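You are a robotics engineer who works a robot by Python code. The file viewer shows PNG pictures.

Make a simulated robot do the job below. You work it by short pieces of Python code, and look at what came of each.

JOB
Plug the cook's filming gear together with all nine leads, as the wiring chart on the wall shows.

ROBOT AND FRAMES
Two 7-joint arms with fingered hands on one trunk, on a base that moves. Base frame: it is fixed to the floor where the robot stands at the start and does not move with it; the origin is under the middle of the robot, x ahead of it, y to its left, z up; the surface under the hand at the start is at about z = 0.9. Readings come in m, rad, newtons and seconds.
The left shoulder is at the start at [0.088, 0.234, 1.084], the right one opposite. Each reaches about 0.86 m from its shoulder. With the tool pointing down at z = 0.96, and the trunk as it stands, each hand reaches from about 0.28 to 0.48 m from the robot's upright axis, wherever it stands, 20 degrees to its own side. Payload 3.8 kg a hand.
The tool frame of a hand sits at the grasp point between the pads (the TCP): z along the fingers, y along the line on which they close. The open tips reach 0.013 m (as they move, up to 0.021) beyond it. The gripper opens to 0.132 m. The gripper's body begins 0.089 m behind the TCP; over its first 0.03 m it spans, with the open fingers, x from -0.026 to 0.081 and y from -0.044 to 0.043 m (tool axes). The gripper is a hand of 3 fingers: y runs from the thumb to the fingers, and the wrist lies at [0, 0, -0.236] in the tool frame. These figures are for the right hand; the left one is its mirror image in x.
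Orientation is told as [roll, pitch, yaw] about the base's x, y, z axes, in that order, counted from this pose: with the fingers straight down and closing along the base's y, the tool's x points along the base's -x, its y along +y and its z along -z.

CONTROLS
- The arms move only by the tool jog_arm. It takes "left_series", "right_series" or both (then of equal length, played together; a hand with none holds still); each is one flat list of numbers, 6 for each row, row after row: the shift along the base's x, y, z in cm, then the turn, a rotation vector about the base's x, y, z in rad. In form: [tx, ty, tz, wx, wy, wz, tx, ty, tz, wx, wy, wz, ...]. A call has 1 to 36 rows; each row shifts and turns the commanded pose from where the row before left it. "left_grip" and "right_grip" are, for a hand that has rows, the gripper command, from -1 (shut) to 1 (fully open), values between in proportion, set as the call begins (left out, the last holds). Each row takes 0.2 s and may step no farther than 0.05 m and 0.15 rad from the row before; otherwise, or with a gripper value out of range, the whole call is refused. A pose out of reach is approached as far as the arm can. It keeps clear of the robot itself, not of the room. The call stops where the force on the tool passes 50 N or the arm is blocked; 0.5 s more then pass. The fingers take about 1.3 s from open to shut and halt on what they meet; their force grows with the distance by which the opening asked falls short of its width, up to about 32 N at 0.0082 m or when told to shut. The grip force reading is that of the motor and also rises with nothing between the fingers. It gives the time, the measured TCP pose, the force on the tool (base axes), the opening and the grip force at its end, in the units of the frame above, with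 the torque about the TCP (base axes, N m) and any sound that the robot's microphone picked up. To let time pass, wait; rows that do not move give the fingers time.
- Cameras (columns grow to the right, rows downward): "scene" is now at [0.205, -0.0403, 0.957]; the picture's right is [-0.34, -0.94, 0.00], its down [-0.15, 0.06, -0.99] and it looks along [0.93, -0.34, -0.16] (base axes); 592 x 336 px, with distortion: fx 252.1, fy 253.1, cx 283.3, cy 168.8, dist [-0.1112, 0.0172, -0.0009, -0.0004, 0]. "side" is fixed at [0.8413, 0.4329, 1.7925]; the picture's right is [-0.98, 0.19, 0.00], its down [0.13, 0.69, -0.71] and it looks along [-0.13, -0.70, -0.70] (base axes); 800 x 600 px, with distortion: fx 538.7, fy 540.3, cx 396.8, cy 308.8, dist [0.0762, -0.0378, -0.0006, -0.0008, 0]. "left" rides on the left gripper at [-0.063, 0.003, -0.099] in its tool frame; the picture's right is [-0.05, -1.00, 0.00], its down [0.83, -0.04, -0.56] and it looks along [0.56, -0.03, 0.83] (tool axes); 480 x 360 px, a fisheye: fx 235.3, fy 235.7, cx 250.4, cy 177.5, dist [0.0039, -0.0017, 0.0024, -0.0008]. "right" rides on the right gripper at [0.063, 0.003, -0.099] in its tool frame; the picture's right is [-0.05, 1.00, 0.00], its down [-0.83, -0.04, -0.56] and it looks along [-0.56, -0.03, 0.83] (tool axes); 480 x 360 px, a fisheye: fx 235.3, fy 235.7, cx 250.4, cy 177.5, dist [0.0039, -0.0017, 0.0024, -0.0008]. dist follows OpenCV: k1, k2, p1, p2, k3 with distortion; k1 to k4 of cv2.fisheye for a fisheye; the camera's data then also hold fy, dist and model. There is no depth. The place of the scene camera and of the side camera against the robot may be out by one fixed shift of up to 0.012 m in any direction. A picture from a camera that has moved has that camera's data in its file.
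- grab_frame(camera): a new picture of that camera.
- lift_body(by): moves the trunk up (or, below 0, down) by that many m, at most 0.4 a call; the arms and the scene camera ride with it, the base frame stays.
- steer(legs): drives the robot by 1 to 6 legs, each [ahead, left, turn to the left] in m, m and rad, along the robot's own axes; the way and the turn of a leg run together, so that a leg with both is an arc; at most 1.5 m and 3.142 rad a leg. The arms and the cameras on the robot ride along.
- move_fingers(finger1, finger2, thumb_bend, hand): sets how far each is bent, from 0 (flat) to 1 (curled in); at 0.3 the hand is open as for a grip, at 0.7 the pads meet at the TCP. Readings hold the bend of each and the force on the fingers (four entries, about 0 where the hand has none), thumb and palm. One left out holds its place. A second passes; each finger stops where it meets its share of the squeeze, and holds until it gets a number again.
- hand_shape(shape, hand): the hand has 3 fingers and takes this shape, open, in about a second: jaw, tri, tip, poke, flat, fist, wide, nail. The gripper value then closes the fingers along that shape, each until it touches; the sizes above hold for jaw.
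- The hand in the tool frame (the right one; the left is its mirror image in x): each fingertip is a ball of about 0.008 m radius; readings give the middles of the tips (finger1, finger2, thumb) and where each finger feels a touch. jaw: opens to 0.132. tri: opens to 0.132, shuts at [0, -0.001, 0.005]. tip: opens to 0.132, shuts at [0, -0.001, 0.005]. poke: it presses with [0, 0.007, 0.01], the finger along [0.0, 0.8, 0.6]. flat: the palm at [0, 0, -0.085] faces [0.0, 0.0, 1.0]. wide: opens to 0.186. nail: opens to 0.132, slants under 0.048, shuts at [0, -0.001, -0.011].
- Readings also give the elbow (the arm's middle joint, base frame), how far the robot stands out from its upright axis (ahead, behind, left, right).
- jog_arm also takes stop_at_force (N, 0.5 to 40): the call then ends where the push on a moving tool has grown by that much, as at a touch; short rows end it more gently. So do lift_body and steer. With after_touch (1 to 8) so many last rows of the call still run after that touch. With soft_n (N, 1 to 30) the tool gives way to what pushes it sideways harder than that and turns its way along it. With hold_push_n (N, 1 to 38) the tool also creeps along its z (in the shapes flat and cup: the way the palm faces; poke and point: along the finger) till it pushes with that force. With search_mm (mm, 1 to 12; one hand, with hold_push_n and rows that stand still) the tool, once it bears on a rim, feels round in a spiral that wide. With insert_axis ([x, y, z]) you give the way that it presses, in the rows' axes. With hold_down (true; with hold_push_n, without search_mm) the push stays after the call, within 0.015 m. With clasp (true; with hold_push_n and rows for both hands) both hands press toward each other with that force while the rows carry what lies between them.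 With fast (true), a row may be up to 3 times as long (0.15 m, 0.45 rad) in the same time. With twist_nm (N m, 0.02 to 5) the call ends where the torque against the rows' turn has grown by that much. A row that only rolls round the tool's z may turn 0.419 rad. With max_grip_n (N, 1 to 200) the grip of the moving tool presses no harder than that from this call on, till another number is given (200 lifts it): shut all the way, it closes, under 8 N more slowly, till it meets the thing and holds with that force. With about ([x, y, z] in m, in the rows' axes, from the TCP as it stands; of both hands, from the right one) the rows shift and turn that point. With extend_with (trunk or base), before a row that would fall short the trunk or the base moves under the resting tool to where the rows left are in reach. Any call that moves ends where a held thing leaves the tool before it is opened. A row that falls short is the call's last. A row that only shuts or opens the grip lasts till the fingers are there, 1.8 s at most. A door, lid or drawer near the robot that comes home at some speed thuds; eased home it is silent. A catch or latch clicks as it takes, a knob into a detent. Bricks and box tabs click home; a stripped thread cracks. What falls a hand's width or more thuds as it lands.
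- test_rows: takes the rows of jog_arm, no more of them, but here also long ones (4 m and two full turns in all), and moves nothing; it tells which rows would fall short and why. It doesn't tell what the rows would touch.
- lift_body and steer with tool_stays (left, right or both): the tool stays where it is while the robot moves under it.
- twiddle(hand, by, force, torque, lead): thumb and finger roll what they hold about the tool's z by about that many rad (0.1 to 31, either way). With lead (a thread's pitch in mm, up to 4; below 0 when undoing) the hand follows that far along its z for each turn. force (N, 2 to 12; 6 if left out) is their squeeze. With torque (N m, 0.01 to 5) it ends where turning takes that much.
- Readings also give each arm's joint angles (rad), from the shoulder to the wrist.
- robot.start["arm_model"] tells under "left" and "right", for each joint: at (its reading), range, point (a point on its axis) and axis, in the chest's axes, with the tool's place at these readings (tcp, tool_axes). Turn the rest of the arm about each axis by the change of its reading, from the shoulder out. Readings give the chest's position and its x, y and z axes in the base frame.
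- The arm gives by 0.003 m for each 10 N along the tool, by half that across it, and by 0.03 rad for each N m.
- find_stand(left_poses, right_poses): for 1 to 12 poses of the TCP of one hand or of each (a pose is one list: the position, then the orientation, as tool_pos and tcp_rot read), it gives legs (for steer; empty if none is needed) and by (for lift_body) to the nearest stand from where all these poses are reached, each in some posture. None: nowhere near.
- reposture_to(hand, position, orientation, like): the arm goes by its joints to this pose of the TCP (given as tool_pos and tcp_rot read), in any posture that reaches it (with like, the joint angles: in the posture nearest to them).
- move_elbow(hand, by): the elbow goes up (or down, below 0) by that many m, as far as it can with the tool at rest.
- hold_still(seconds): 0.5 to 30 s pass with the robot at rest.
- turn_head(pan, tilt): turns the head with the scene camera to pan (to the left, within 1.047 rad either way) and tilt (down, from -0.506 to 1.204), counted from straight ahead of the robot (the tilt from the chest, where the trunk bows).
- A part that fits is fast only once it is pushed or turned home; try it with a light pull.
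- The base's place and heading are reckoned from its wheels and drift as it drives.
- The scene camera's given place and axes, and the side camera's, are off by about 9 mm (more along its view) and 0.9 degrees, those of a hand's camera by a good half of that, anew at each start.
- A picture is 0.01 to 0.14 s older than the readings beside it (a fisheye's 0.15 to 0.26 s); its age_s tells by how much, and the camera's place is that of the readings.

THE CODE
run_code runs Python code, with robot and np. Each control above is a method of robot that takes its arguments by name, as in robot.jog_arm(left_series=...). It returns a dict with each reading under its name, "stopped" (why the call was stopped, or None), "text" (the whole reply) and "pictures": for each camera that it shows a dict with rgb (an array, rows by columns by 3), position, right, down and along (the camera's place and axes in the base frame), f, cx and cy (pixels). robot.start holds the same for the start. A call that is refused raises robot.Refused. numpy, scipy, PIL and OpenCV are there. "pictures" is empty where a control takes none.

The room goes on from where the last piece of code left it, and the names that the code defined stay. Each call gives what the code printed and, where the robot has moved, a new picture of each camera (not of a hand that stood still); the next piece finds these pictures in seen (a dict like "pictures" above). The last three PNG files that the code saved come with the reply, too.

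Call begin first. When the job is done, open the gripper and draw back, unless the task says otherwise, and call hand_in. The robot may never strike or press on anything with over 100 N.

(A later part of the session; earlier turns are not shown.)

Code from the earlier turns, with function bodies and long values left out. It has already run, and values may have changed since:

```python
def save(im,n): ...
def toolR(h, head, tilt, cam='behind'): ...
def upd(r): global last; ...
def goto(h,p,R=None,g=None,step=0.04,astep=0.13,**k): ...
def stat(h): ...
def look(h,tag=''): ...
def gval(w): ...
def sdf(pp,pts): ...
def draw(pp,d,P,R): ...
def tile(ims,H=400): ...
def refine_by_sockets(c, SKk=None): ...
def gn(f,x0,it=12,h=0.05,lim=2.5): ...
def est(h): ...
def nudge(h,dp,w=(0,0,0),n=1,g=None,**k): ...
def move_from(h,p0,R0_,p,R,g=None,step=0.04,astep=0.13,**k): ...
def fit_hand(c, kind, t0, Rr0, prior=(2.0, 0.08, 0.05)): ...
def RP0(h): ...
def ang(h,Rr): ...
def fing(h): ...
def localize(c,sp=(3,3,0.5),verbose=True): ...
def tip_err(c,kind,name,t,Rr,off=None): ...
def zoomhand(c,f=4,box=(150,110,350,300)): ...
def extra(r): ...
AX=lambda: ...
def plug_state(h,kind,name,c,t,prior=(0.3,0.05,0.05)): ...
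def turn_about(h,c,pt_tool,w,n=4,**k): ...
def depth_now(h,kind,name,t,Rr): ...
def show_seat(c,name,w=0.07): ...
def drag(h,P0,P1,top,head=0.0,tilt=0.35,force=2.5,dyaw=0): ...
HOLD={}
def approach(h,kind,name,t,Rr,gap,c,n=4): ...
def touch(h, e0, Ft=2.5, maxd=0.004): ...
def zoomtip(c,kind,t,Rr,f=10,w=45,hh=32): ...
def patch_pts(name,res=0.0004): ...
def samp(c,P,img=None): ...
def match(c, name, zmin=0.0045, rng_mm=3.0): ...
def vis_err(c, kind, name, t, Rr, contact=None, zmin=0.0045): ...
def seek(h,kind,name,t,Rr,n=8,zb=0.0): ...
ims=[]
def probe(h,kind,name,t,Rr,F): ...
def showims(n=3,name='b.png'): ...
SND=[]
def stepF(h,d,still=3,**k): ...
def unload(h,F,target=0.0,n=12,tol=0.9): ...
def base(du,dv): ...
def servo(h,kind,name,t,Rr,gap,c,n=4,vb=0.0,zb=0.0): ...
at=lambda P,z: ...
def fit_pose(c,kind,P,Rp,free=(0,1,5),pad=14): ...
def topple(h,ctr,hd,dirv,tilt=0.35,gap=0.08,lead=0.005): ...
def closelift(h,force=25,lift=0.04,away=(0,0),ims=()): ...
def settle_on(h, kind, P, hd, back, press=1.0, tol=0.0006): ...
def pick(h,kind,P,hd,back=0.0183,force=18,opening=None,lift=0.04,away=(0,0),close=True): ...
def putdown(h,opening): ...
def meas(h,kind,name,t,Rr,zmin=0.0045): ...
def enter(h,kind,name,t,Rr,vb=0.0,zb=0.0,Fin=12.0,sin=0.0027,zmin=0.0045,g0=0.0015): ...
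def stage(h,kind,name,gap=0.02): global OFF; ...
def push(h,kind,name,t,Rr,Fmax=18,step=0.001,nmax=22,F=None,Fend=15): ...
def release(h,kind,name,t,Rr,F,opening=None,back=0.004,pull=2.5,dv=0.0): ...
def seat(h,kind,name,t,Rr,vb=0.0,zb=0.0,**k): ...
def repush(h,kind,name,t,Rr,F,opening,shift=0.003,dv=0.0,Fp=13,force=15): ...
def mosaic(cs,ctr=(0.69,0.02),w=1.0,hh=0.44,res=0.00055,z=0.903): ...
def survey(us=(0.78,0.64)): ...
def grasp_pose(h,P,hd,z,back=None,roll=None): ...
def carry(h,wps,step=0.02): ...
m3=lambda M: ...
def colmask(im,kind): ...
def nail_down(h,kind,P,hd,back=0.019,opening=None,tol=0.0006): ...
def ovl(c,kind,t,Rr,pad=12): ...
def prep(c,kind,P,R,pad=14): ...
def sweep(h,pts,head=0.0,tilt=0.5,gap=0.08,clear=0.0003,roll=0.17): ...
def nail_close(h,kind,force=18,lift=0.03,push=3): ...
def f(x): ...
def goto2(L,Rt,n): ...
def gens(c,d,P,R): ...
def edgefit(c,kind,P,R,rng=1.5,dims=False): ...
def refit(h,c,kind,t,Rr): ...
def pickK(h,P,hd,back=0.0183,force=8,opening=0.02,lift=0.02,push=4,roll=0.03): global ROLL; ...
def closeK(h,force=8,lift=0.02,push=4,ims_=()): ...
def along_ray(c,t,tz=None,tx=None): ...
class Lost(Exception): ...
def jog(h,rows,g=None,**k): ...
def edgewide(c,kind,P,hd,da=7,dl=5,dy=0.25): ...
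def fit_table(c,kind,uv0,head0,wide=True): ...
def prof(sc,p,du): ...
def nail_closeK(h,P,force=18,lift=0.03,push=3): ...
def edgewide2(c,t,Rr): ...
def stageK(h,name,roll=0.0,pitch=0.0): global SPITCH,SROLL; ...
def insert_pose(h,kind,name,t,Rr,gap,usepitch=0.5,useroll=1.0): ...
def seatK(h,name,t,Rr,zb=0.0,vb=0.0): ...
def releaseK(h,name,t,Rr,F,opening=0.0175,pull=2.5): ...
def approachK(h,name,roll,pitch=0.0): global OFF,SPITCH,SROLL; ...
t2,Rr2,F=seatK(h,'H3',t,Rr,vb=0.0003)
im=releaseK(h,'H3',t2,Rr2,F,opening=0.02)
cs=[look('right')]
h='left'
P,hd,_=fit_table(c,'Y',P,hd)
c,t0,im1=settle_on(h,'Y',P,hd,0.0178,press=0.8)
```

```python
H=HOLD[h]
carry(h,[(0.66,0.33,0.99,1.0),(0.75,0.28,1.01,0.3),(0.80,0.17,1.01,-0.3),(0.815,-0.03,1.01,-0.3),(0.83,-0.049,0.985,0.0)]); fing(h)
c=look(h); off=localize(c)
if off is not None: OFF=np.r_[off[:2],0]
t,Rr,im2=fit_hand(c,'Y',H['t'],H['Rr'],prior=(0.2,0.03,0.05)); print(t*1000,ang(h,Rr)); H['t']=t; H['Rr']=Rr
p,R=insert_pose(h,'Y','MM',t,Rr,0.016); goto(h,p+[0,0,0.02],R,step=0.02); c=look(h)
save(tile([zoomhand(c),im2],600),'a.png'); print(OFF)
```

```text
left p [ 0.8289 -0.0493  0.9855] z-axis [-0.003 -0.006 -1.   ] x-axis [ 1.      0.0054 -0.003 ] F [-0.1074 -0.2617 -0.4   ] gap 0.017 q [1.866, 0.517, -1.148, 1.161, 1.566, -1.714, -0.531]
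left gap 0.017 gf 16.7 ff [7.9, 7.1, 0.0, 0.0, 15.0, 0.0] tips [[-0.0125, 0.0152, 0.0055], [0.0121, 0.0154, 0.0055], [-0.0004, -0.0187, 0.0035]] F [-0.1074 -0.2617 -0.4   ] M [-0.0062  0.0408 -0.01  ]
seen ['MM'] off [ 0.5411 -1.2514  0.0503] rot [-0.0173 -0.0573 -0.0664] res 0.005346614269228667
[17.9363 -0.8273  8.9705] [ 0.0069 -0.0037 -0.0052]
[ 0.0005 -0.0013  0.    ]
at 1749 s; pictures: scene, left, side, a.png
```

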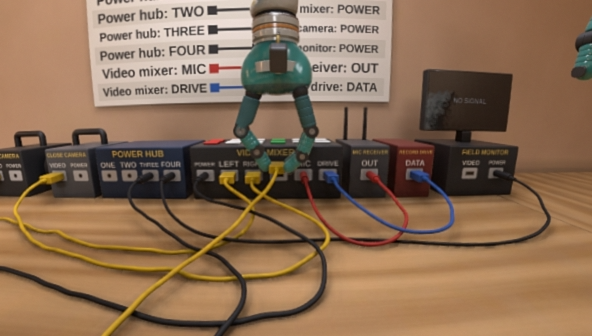

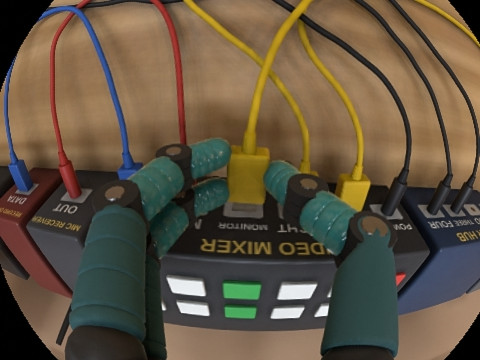

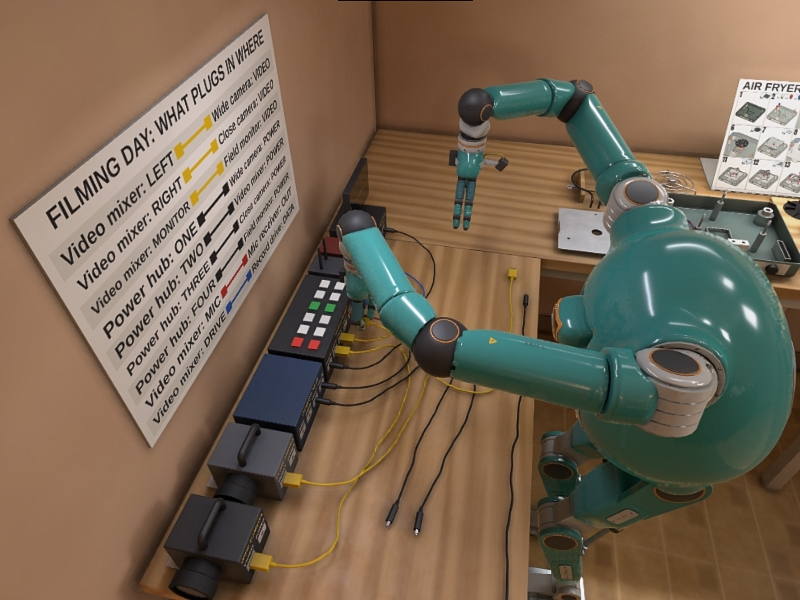

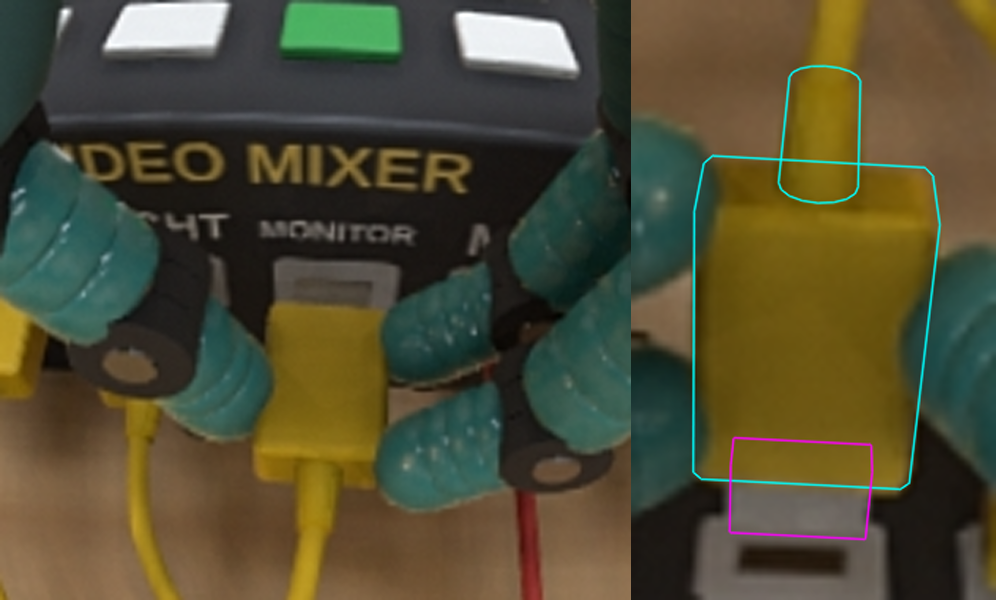

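```python
r=goto(h,p,R,step=0.004,stop_at_force=3); fing(h)
assert not r['stopped']
t,Rr=stage(h,'Y','MM',gap=0.014); fing(h)
ims.clear(); SND.clear(); ok,F=enter(h,'Y','MM',t,Rr,vb=-0.0002,zb=0.0,Fin=11.0); print(ok); ims[:]=ims[-8:]; showims(4); fing(h)
```

```text
left gap 0.0169 gf 16.9 ff [8.2, 7.8, 0.1, 0.0, 15.9, 0.1] tips [[-0.0125, 0.0152, 0.0055], [0.0121, 0.0154, 0.0055], [-0.0004, -0.0187, 0.0035]] F [ 0.6693 -0.0453 -0.2   ] M [0.0476 0.0416 0.    ]
seen ['MM'] off [-1.4259 -1.7377 -0.0481] rot [-0.0063  0.04   -0.0204] res 0.003857616516086182
inhand [17.8266 -0.9211  8.9706] [ 0.0069 -0.0037 -0.0055]
servo err [-16.65  -0.77  -0.53] q 0.98
servo err [-5.93  0.62 -1.26] q 0.96
left gap 0.0169 gf 17.1 ff [8.2, 7.9, 0.0, 0.0, 16.2, 0.0] tips [[-0.0125, 0.0152, 0.0055], [0.0121, 0.0154, 0.0055], [-0.0004, -0.0187, 0.0035]] F [ 0.   0.  -0.2] M [-0.0092 -0.0039  0.03  ]
free F [-0.  -0.1 -0.1] e [-5.9  0.8 -1.3] s -7.3 q 0.96 slip [ 0.1 -0. ] yaw -0.00
free F [0.3 0.3 0. ] e [-0.9 -0.9  0. ] s -0.9 q 0.94 slip [0.1 0. ] yaw -0.00
free F [ 0.  -0.1 -0.5] e [-1.8 -0.9  1.9] s 0.1 q 0.94 slip [0.1 0.1] yaw -0.01
free F [ 0.  -0.4  0.2] e [-1.4  0.1  0.4] s -1.0 q 0.94 slip [0.1 0.1] yaw -0.01
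free F [-0.5 -0.6  0.2] e [-0.2 -0.  -0.8] s -1.0 q 0.93 slip [0.1 0.1] yaw -0.01
free F [ 0.  -0.  -0.2] e [-2.1 -0.9 -0. ] s -2.1 q 0.94 slip [ 0.1 -0. ] yaw -0.01
free F [-0.1 -0.4 -0.3] e [-0.9  0.1 -1.2] s -2.1 q 0.94 slip [ 0.1 -0. ] yaw -0.00
free F [ 0.  -0.  -0.3] e [-1.2  0.1  0.2] s -0.9 q 0.94 slip [ 0.1 -0. ] yaw -0.00
cont F [ 0.2 -0.   0.1] e [ 0.2 -1.1 -0.2] s -0.0 q 0.93 slip [0.1 0.1] yaw -0.01
cont F [ 0.  -0.   0.1] e [-0.6 -0.   0.5] s -0.2 q 0.94 slip [0.1 0.1] yaw -0.01
cont F [0.2 0.4 0.1] e [ 0.5 -0.4  1.3] s 1.8 q 0.92 slip [0.1 0.3] yaw -0.01
cont F [-1.1 -0.1 -0.9] e [ 0.9  0.1 -0.2] s 0.8 q 0.94 slip [-0.3  0. ] yaw -0.01
cont F [-1.7  0.4 -1.6] e [ 0.5 -0.2  1.2] s 1.6 q 0.94 slip [-0.6  0.3] yaw -0.02
cont F [-1.9  0.3 -2. ] e [ 0.6 -0.1  1.1] s 1.7 q 0.94 slip [-0.6  0.2] yaw -0.02
cont F [-3.1  0.1 -1.1] e [ 1.8 -0.4  0.6] s 2.3 q 0.93 slip [-0.7  0.2] yaw -0.01
cont F [-4.3  0.7 -1. ] e [ 2.3 -0.6  0.4] s 2.7 q 0.93 slip [-0.8  0.1] yaw -0.01
cont F [-4.8  0.6 -0.8] e [ 3.  -0.7 -0.1] s 2.8 q 0.93 slip [-0.8  0.1] yaw -0.01
True
left gap 0.0171 gf 16.5 ff [8.7, 6.7, 0.0, 0.1, 16.5, 0.0] tips [[-0.0125, 0.0152, 0.0055], [0.0121, 0.0154, 0.0055], [-0.0004, -0.0187, 0.0035]] F [-5.5169  1.2703 -0.3   ] M [0.0161 0.0393 0.05  ]
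at 1774 s; pictures: scene, left, side, b.png
```

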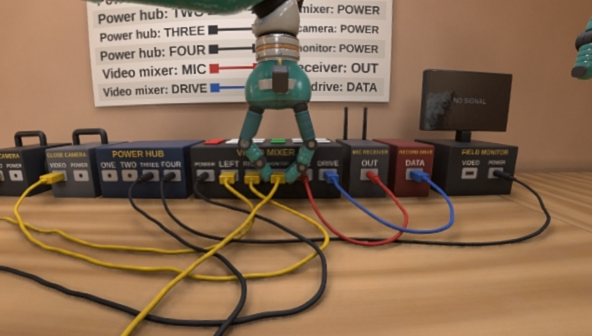

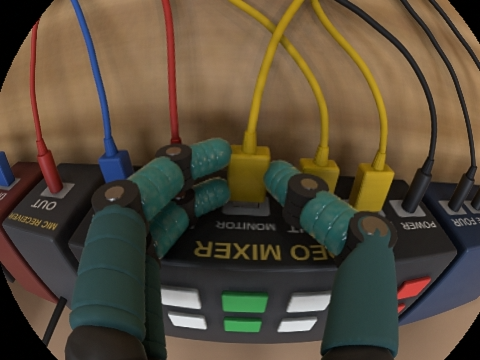

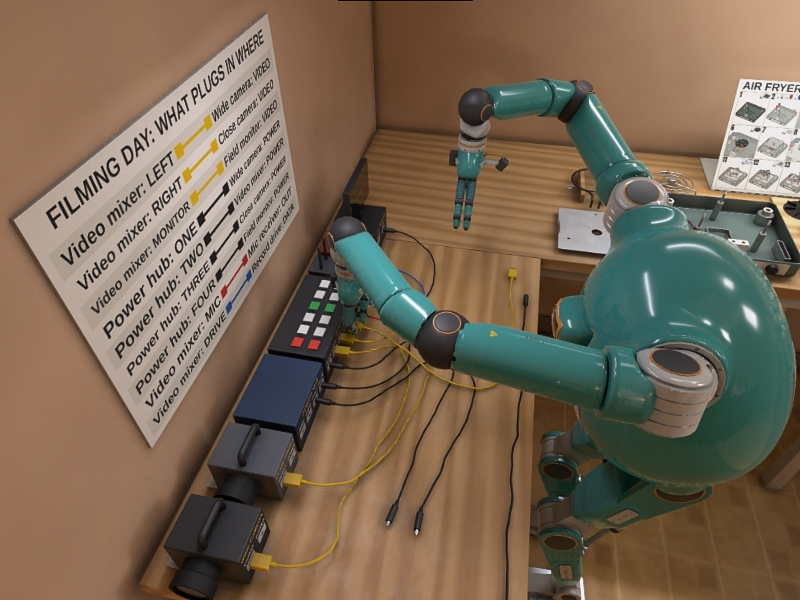

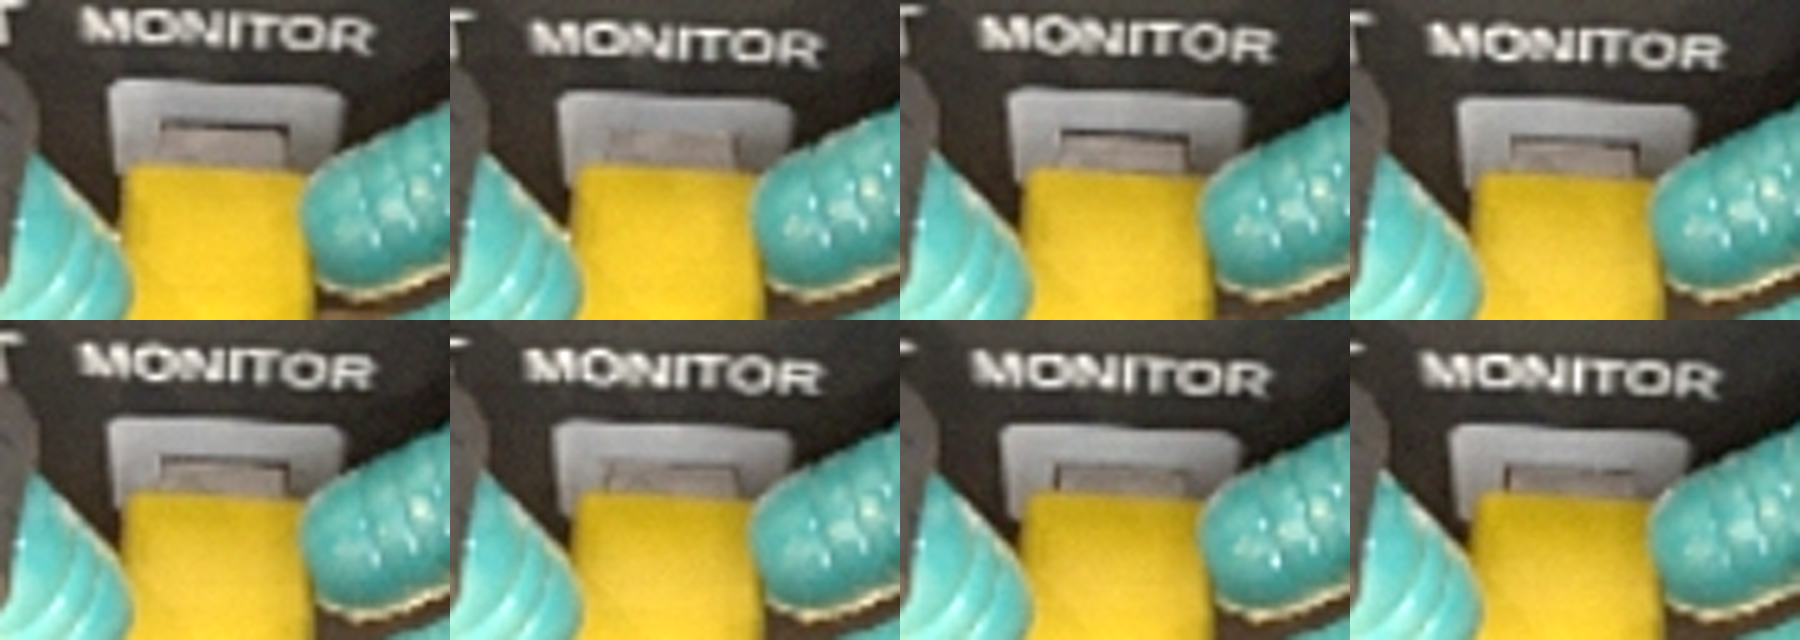

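```python
F=push(h,'Y','MM',t,Rr,F=F,Fmax=14.5,Fend=12,nmax=16)
c,t2,Rr2,e0,s,q=meas(h,'Y','MM',t,Rr,0.0085); print('after push e',e0*1000,'s',s*1000,q,(t2-t)*1000); fing(h)
if s>0.005:
    t2,Rr2,F=repush(h,'Y','MM',t2,Rr2,F,opening=0.0245,shift=0.0035,Fp=15.5)
c=look(h); save(tile([zoomhand(c),ovl(c,'Y',t2,Rr2)],700),'a.png'); print(SND)
```

```text
tip [ 4.6 -0.1  0.9] F [-7.2  2.4  0.2] M [-0.03  0.08  0.03] ff [8.5, 6.5] 17.0
tip [ 4.1 -0.3  0.8] F [-8.2  0.8 -0.3] M [0.01 0.08 0.05] ff [8.8, 6.9] 16.5
tip [ 4.5 -0.8  0.1] F [-9.8  1.2  0.8] M [-0.    0.06  0.04] ff [8.7, 6.8] 17.2
tip [ 4.7 -0.7  0.4] F [-10.8   0.9   0.9] M [0.   0.07 0.01] ff [8.8, 7.1] 16.7
tip [ 5.9 -1.   0.9] F [-12.2   0.7   1.1] M [-0.01  0.08  0.03] ff [9.0, 7.2] 16.6
tip [ 6.5 -0.2  0.5] F [-12.7   1.2   0.6] M [ 0.02  0.04 -0.05] ff [8.9, 9.3] 16.8
tip [ 7.  -0.3  0.6] F [-15.    1.4  -0.1] M [-0.01 -0.01 -0.12] ff [8.7, 11.0] 16.9
after push e [ 6.6527 -0.6847  0.1976] s 6.827890159363795 0.9296868443489075 [-1.3628  0.0672  0.0002]
left gap 0.0168 gf 17.3 ff [8.7, 10.9, 0.1, 0.1, 16.9, 0.1] tips [[-0.0125, 0.0152, 0.0055], [0.0121, 0.0154, 0.0055], [-0.0004, -0.0187, 0.0035]] F [-14.0634   1.4907   0.    ] M [-0.0215 -0.0523 -0.09  ]
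unloaded F [-0.8 -1.1 -1.2]
open F [ 1.1429 -2.0724  1.39  ]
left gap 0.0234 gf 0.1 ff [0.0, 0.0, 0.1, 0.0, 3.5, 0.0] tips [[-0.0113, 0.0177, 0.005], [0.011, 0.0196, 0.0045], [0.0007, -0.0207, 0.004]] F [ 1.3954 -2.5599  1.6   ] M [ 0.0669 -0.0045  0.    ]
inhand [20.4726 -1.7705  8.9576]
tip [ 5.4 -1.3 -0.1] F [-2.8  0.4  0.5] M [ 0.01  0.05 -0.01] ff [7.1, 6.0] 13.4
tip [ 5.6 -1.5  0. ] F [-4.9  1.1  0. ] M [0.07 0.07 0.01] ff [7.5, 5.8] 13.8
tip [ 5.9  0.8 -1.2] F [-7.4  1.1  0.5] M [-0.    0.03 -0.01] ff [7.9, 5.9] 13.8
tip [ 7.6  0.8 -1.3] F [-8.9  0.1  0.1] M [-0.    0.11  0.03] ff [8.4, 5.9] 13.6
    ['heard: snap']
tip [ 8.9 -0.1  0.1] F [-9.4 -0.1 -0.1] M [0.01 0.1  0.01] ff [8.3, 6.2] 13.7
tip [ 9.3 -0.  -0.4] F [-11.9   1.    0.3] M [-0.04  0.02 -0.02] ff [8.4, 6.5] 14.2
tip [ 9.4 -0.  -0.3] F [-12.8   0.9  -0.1] M [-0.    0.03 -0.01] ff [8.2, 6.8] 14.0
tip [ 9.  -0.6  1.3] F [-15.3   1.    0.3] M [ 0.    0.02 -0.02] ff [8.2, 7.1] 14.2
after repush s 8.4
['heard: snap']
at 1793 s; pictures: scene, left, side, a.png
```

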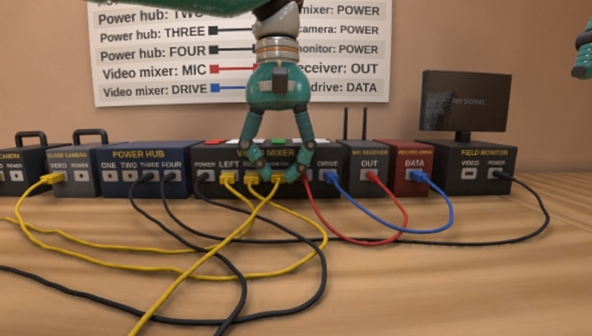

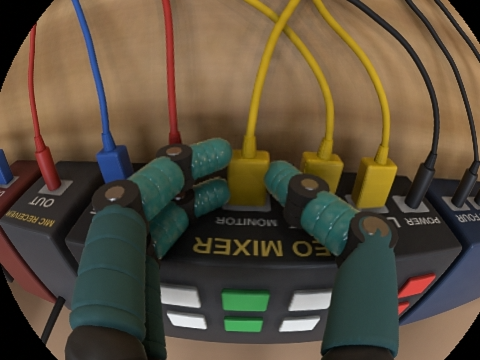

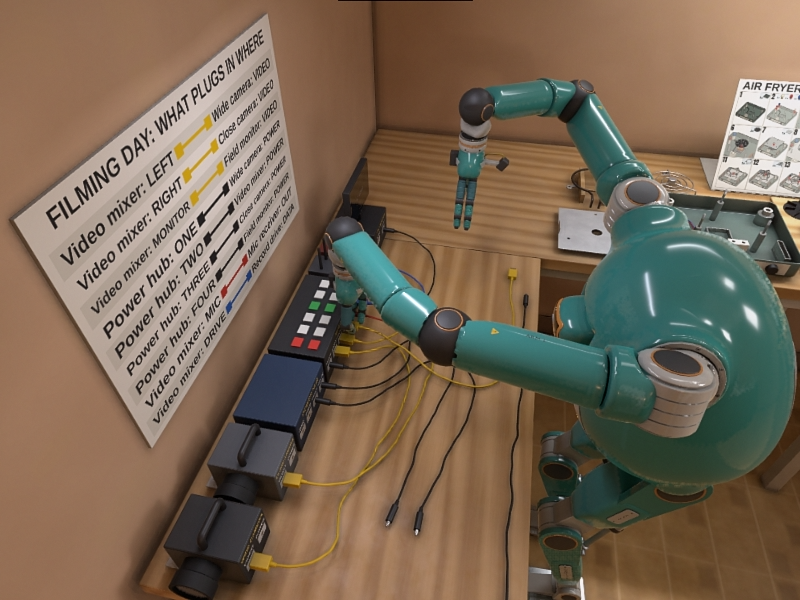

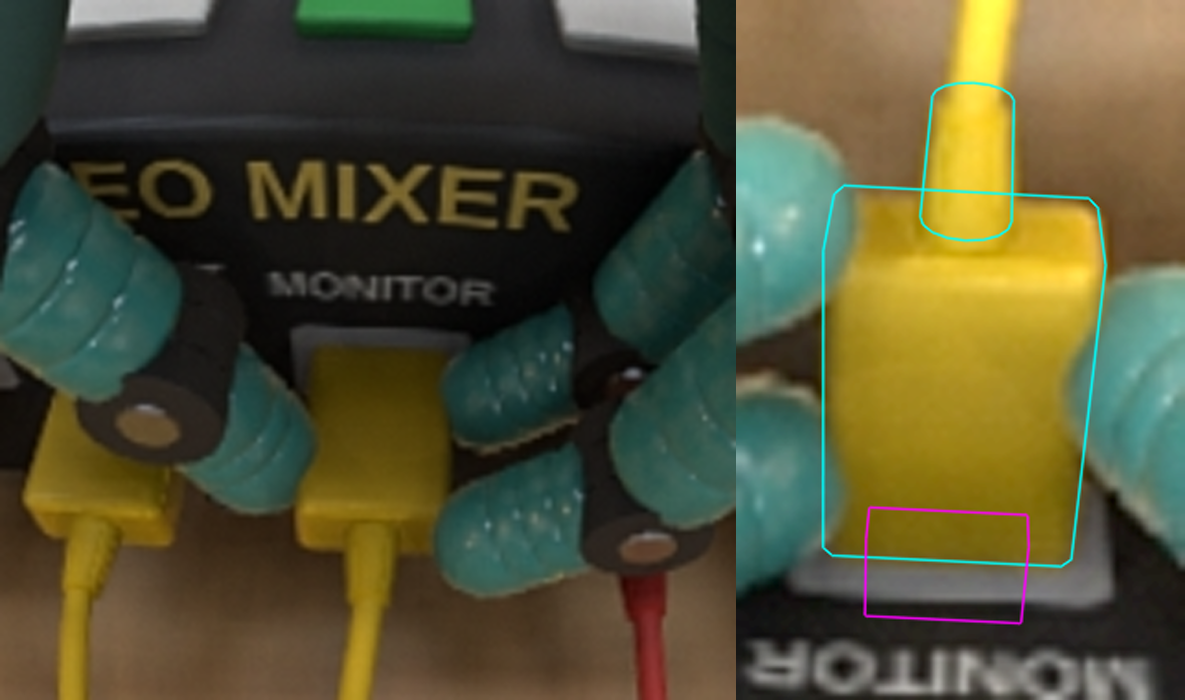

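```python
im=release(h,'Y','MM',t2,Rr2,F,opening=0.0235,dv=-0.001,back=0.002); save(im,'b.png')
goto('left',[0.66,0.12,1.07],g=1.0); cs=[look('left')]
upd(robot.hand_shape(shape='jaw',hand='right'))
for p_ in ([0.76,-0.30,1.07],[0.64,-0.15,1.07],[0.63,-0.36,1.07]):
    goto('right',p_,toolR('right',0,0)); cs.append(look('right'))
save(mosaic(cs,ctr=(0.69,0.0),w=1.0,hh=0.46,res=0.00055),'a.png')
```

```text
unloaded F [ 2.6 -0.1 -0.2]
pulled: s 8.5
unloaded F [-0.2 -0.9 -0.2]
left gap 0.0227 gf 0.0 ff [0.0, 0.0, 0.1, 0.1, 2.2, 0.1] tips [[-0.0124, 0.0175, 0.0052], [0.0121, 0.0186, 0.0046], [-0.0002, -0.02, 0.0033]] F [-0.6828 -1.4777  0.4   ] M [0.0146 0.0169 0.02  ]
released: e [ 7.7 -0.5  0.8] s 8.4 q 0.94
at 1817 s; pictures: scene, right, left, side, b.png, a.png
```

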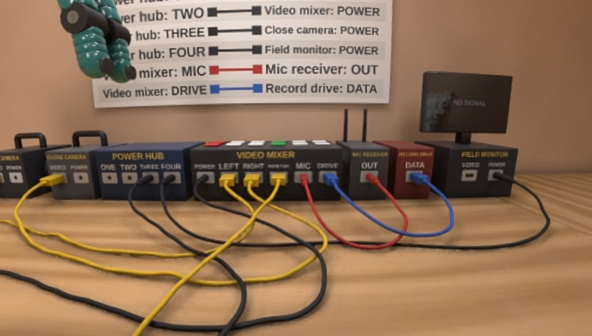

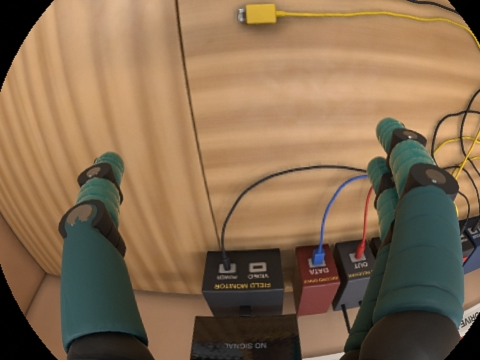

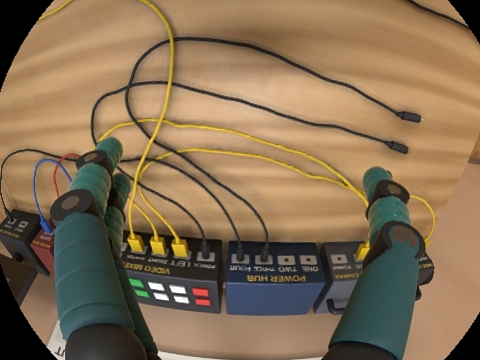

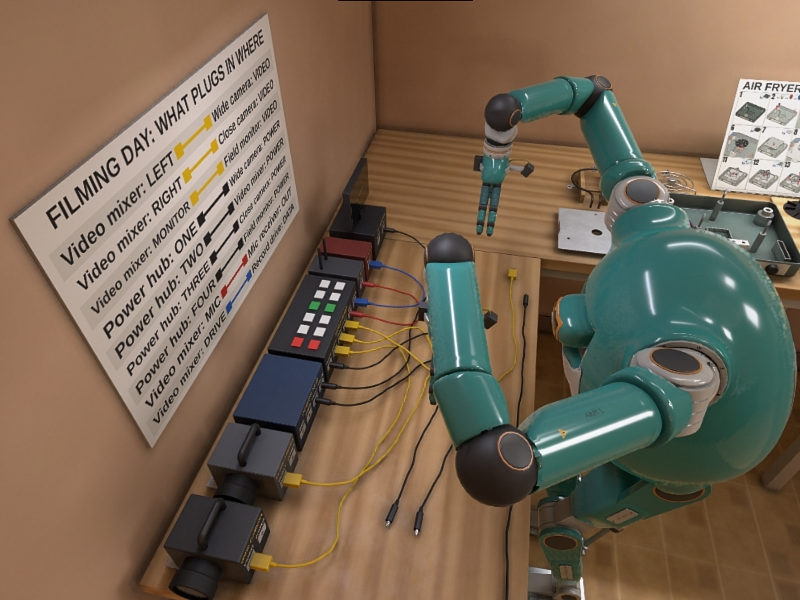

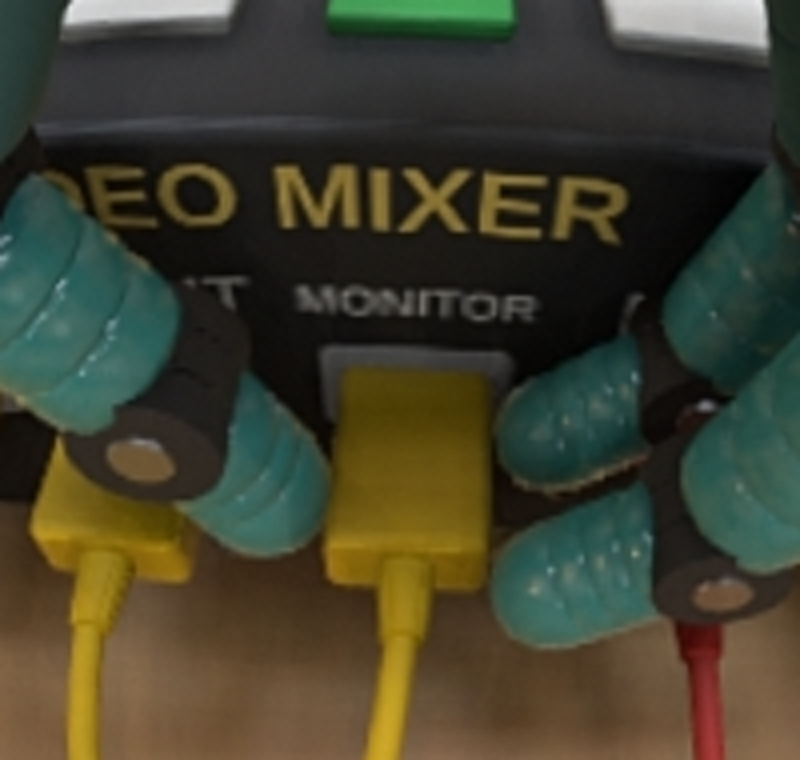

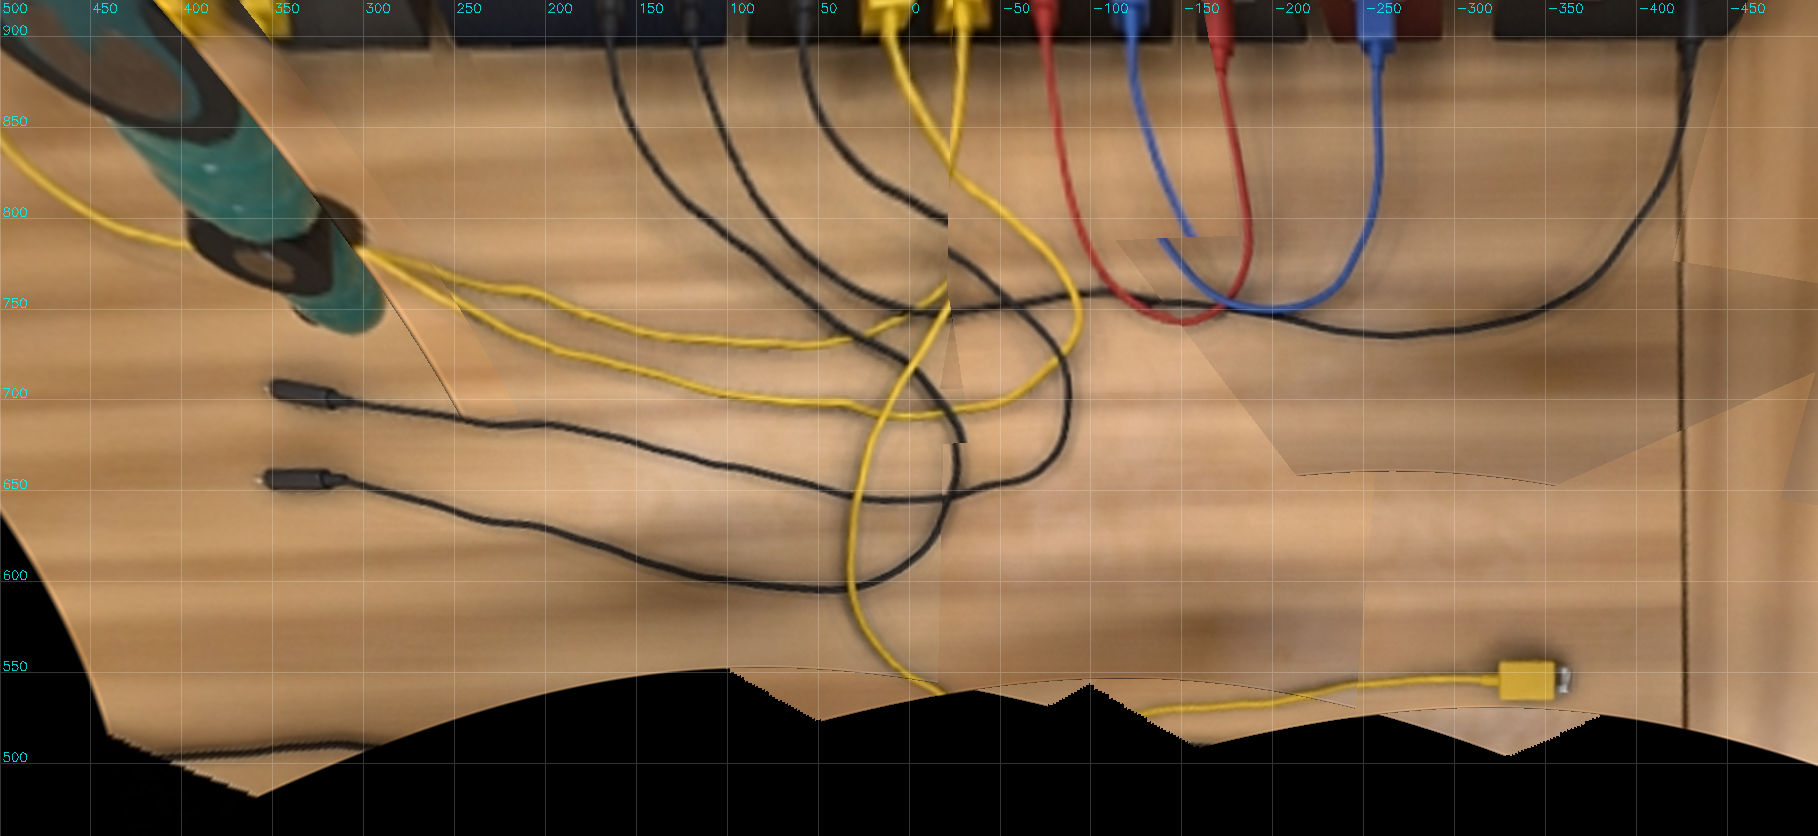

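```python
goto('left',[0.70,0.22,1.07]); goto('right',[0.68,-0.34,1.04])
base(-0.10,0.02)
h='right'; goto(h,[0.546,-0.335,0.99],toolR(h,-1.57,0),g=gval(0.04)); c=look(h); stat(h)
P,hd,_=fit_table(c,'Y',[0.546,-0.357],-1.57); print(P,hd); ROLL=0.015
print(pick(h,'Y',P,hd,back=0.018,force=17,opening=0.029,lift=0.03)); ROLL=0
```

```text
base None [ 0.1683 -0.0415  0.    ] -0.387
right p [ 0.5461 -0.3357  0.9891] z-axis [-0.001 -0.001 -1.   ] x-axis [-0.0028  1.     -0.001 ] F [-0.8689 -0.2549 -0.8   ] gap 0.0384 q [1.623, 1.653, -1.161, 2.218, 1.819, -1.52, 0.963]
[ 0.5466 -0.3532  0.906 ] -1.5724748953577927
err [-0.5  0.7] z 0.9159 Fz 0.3
err [-0.5  0.1] z 0.9147 Fz 2.9
t0 [-17.8418  -0.5836   8.717 ]
right gap 0.0177 gf 17.1 ff [8.0, 7.3, 0.0, 0.0, 17.1, 0.1] tips [[0.0119, 0.0145, 0.005], [-0.0122, 0.0158, 0.005], [0.0, -0.0166, 0.0043]] F [-1.1926  0.2601  2.8   ] M [ 0.0077 -0.0185  0.    ]
right gap 0.0171 gf 16.8 ff [8.0, 7.7, 0.0, 0.1, 15.7, 0.0] tips [[0.0119, 0.0145, 0.005], [-0.0122, 0.0158, 0.005], [0.0, -0.0166, 0.0043]] F [0.4999 0.1006 0.5   ] M [ 0.    0.   -0.03]
inhand [-18.9716  -0.2072   8.9611] [-0.0012  0.0102  0.0141]
True
at 1833 s; pictures: scene, right, left, side, a.png
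```

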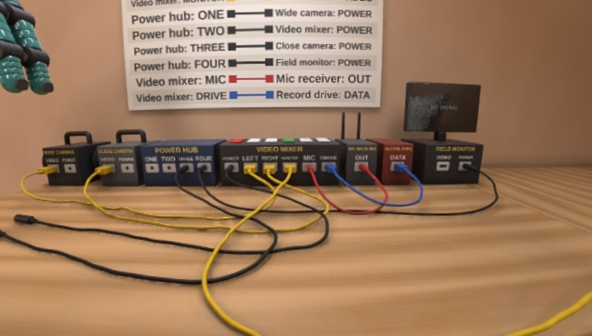

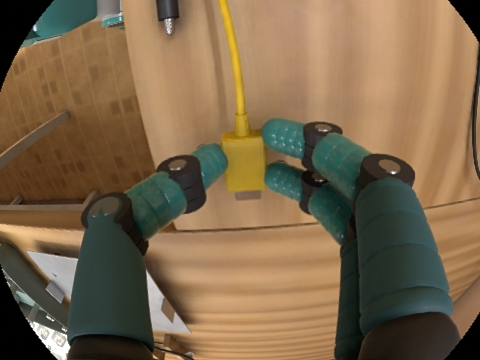

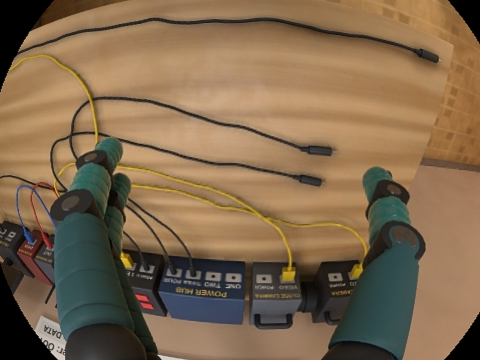

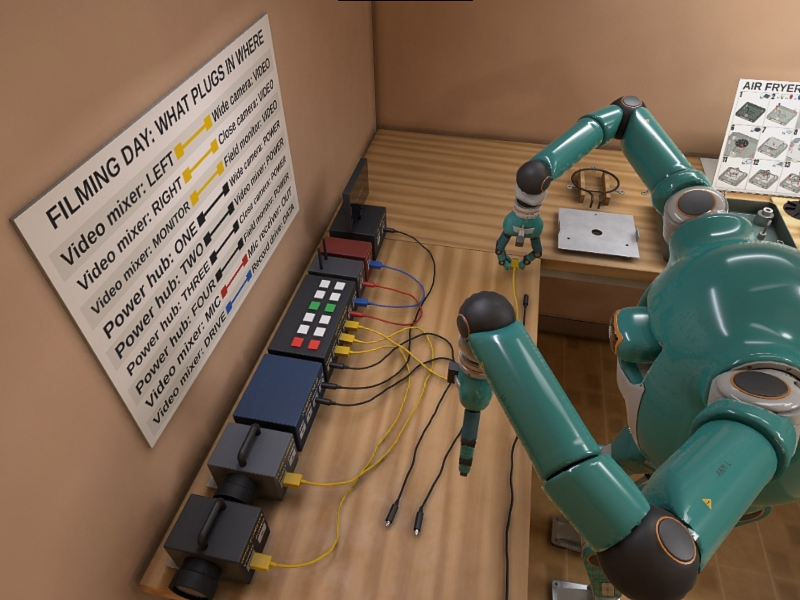

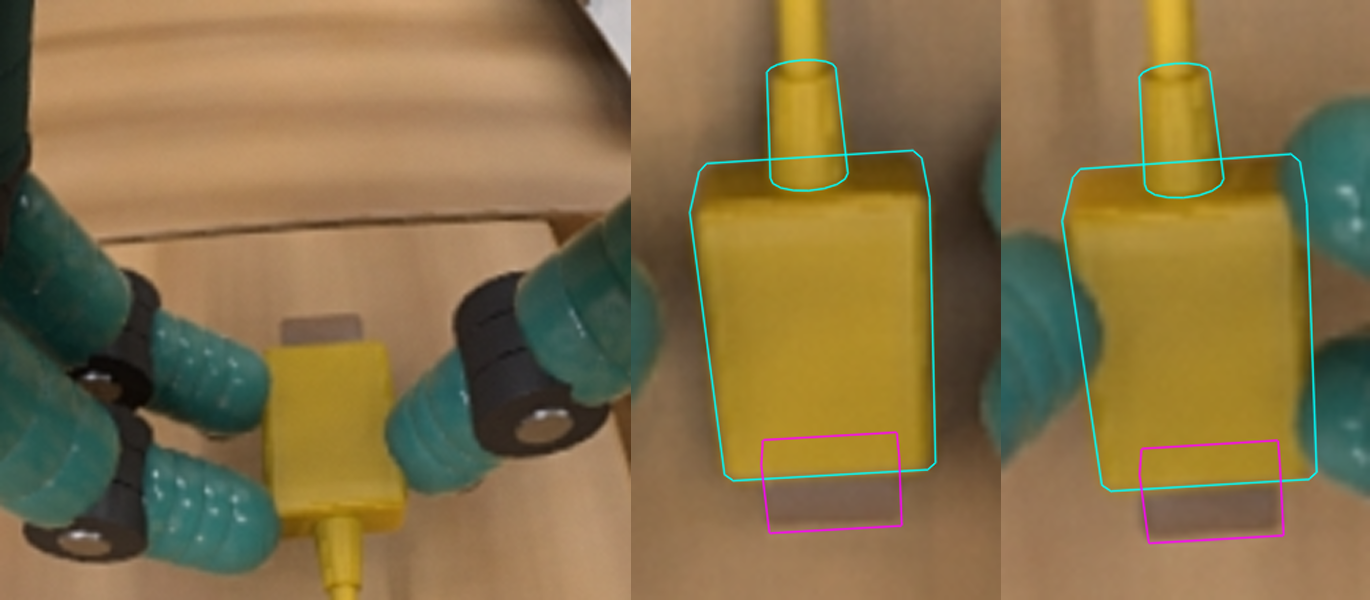

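```python
H=HOLD[h]
carry(h,[(0.62,-0.35,0.98,-1.0),(0.70,-0.36,0.99,-0.4)]); goto('left',[0.62,0.22,1.07]); base(0.105,0)
carry(h,[(0.83,-0.362,0.975,0.0)]); fing(h)
c=look(h); off=localize(c)
if off is not None: OFF=np.r_[off[:2],0]
t,Rr,im2=fit_hand(c,'Y',H['t'],H['Rr'],prior=(0.2,0.03,0.05)); print(t*1000,ang(h,Rr)); H['t']=t; H['Rr']=Rr
t,Rr=stage(h,'Y','FV'); fing(h)
ims.clear(); SND.clear(); ok,F=enter(h,'Y','FV',t,Rr,vb=0.0002,zb=0.0,Fin=11.0); print(ok); ims[:]=ims[-8:]; showims(4); fing(h)
```

```text
right p [ 0.7009 -0.3607  0.9903] z-axis [-0.0039 -0.0016 -1.    ] x-axis [-0.9203  0.3913  0.003 ] F [-0.8069 -0.6625 -0.6   ] gap 0.0171 q [1.676, 1.316, -1.213, 1.55, 1.716, -1.623, -0.536]
base None [ 0.2746 -0.0333  0.    ] -0.392
right p [ 0.8321 -0.3612  0.9752] z-axis [ 0.003 -0.003 -1.   ] x-axis [-1.    -0.003 -0.003] F [-0.2299 -0.7464  0.    ] gap 0.0172 q [1.649, 1.239, -1.199, 1.431, 1.67, -1.614, -1.0]
right gap 0.0172 gf 17.2 ff [8.4, 7.3, 0.1, 0.0, 15.8, 0.1] tips [[0.0119, 0.0145, 0.005], [-0.0122, 0.0158, 0.005], [0.0, -0.0166, 0.0043]] F [-0.2299 -0.7464  0.    ] M [ 0.0223 -0.0015  0.    ]
seen ['FV'] off [-1.673 -0.961 -0.007] rot [0.0109 0.0069 0.0401] res 0.0013799778342047377
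[-19.1779  -0.1445   8.8781] [0.0097 0.004  0.0185]
seen ['FV'] off [-0.9086 -1.5583  0.0222] rot [-0.0069 -0.0173 -0.0252] res 0.0016877275444073803
inhand [-19.1341  -0.0752   8.8778] [0.0097 0.004  0.0198]
servo err [-20.01  -1.2   -3.34] q 0.97
servo err [-6.21 -1.35  1.58] q 0.97
right gap 0.0172 gf 17.2 ff [8.5, 7.3, 0.0, 0.1, 15.8, 0.1] tips [[0.0119, 0.0145, 0.005], [-0.0122, 0.0158, 0.005], [0.0, -0.0166, 0.0043]] F [-0.6844 -0.1778 -0.6   ] M [-0.02 -0.03 -0.03]
free F [-0.1  0.1  0. ] e [-6.3 -1.8  1.5] s -4.8 q 0.97 slip [-0.1 -0.3] yaw 0.01
free F [ 0.1 -0.  -0.1] e [-2.6 -1.3  1.4] s -1.4 q 0.96 slip [-0.  -1.1] yaw -0.00
free F [ 0.2 -0.2 -0.3] e [-2.2 -0.3  0.9] s -1.4 q 0.96 slip [ 0.  -1.1] yaw -0.00
free F [-0.2  0.4  0.1] e [-1.9  1.1 -0.7] s -2.6 q 0.96 slip [ 0.1 -0.7] yaw 0.01
free F [-0.5 -0.  -0.2] e [-1.2  1.1  0.4] s -0.8 q 0.95 slip [ 0.3 -0.7] yaw 0.01
free F [ 0.1 -0.  -0.2] e [-1.5  0.1 -0.3] s -1.8 q 0.96 slip [ 0.2 -0.8] yaw 0.01
free F [ 0.  -0.3  0.1] e [-1.2  0.1  1.2] s -0.1 q 0.95 slip [ 0.2 -0.8] yaw 0.01
free F [-0.2 -0.3 -0.4] e [-0.5 -0.5 -0.2] s -0.6 q 0.95 slip [ 0.2 -0.8] yaw 0.00
free F [-0.1 -0.8 -0.4] e [-0.4 -0.3 -0.2] s -0.6 q 0.95 slip [ 0.1 -0.7] yaw -0.00
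cont F [-0.4  0.2 -0.1] e [-1.2  0.8  0.6] s -0.6 q 0.95 slip [ 0.1 -0.7] yaw -0.00
cont F [-0.3  0.3  0. ] e [ 0.1 -0.2 -0.8] s -0.6 q 0.95 slip [ 0.2 -0.7] yaw -0.00
cont F [-1.8  0.1 -0.1] e [ 0.4 -0.3 -0.1] s 0.3 q 0.95 slip [ 0.3 -0.6] yaw -0.00
cont F [-3.  -0.3  0.3] e [ 1.9 -0.4 -0.7] s 1.3 q 0.95 slip [ 0.4 -0.7] yaw -0.00
cont F [-3.2  0.4  0.6] e [ 1.9 -0.4 -0.7] s 1.3 q 0.95 slip [ 0.4 -0.6] yaw 0.00
cont F [-4.  -0.2  0.7] e [ 3.  -0.3 -1.5] s 1.7 q 0.94 slip [ 0.5 -0.8] yaw -0.01
cont F [-5.1 -1.2  0.3] e [ 3.3 -0.3 -1.5] s 1.9 q 0.94 slip [ 0.6 -0.8] yaw -0.01
cont F [-5.8 -0.9  0.2] e [ 3.1  0.  -0.6] s 2.6 q 0.94 slip [ 0.6 -0.8] yaw -0.01
cont F [-6.5 -0.7  0.5] e [ 3.1  0.2 -0.4] s 2.8 q 0.94 slip [ 0.8 -0.9] yaw -0.01
True
right gap 0.017 gf 16.6 ff [7.6, 7.0, 0.1, 0.0, 16.4, 0.0] tips [[0.0119, 0.0145, 0.005], [-0.0121, 0.015, 0.0046], [0.0003, -0.0174, 0.0047]] F [-7.0671 -1.7624  0.9   ] M [-0.0077  0.0185 -0.05  ]
at 1865 s; pictures: scene, right, left, side, b.png
```

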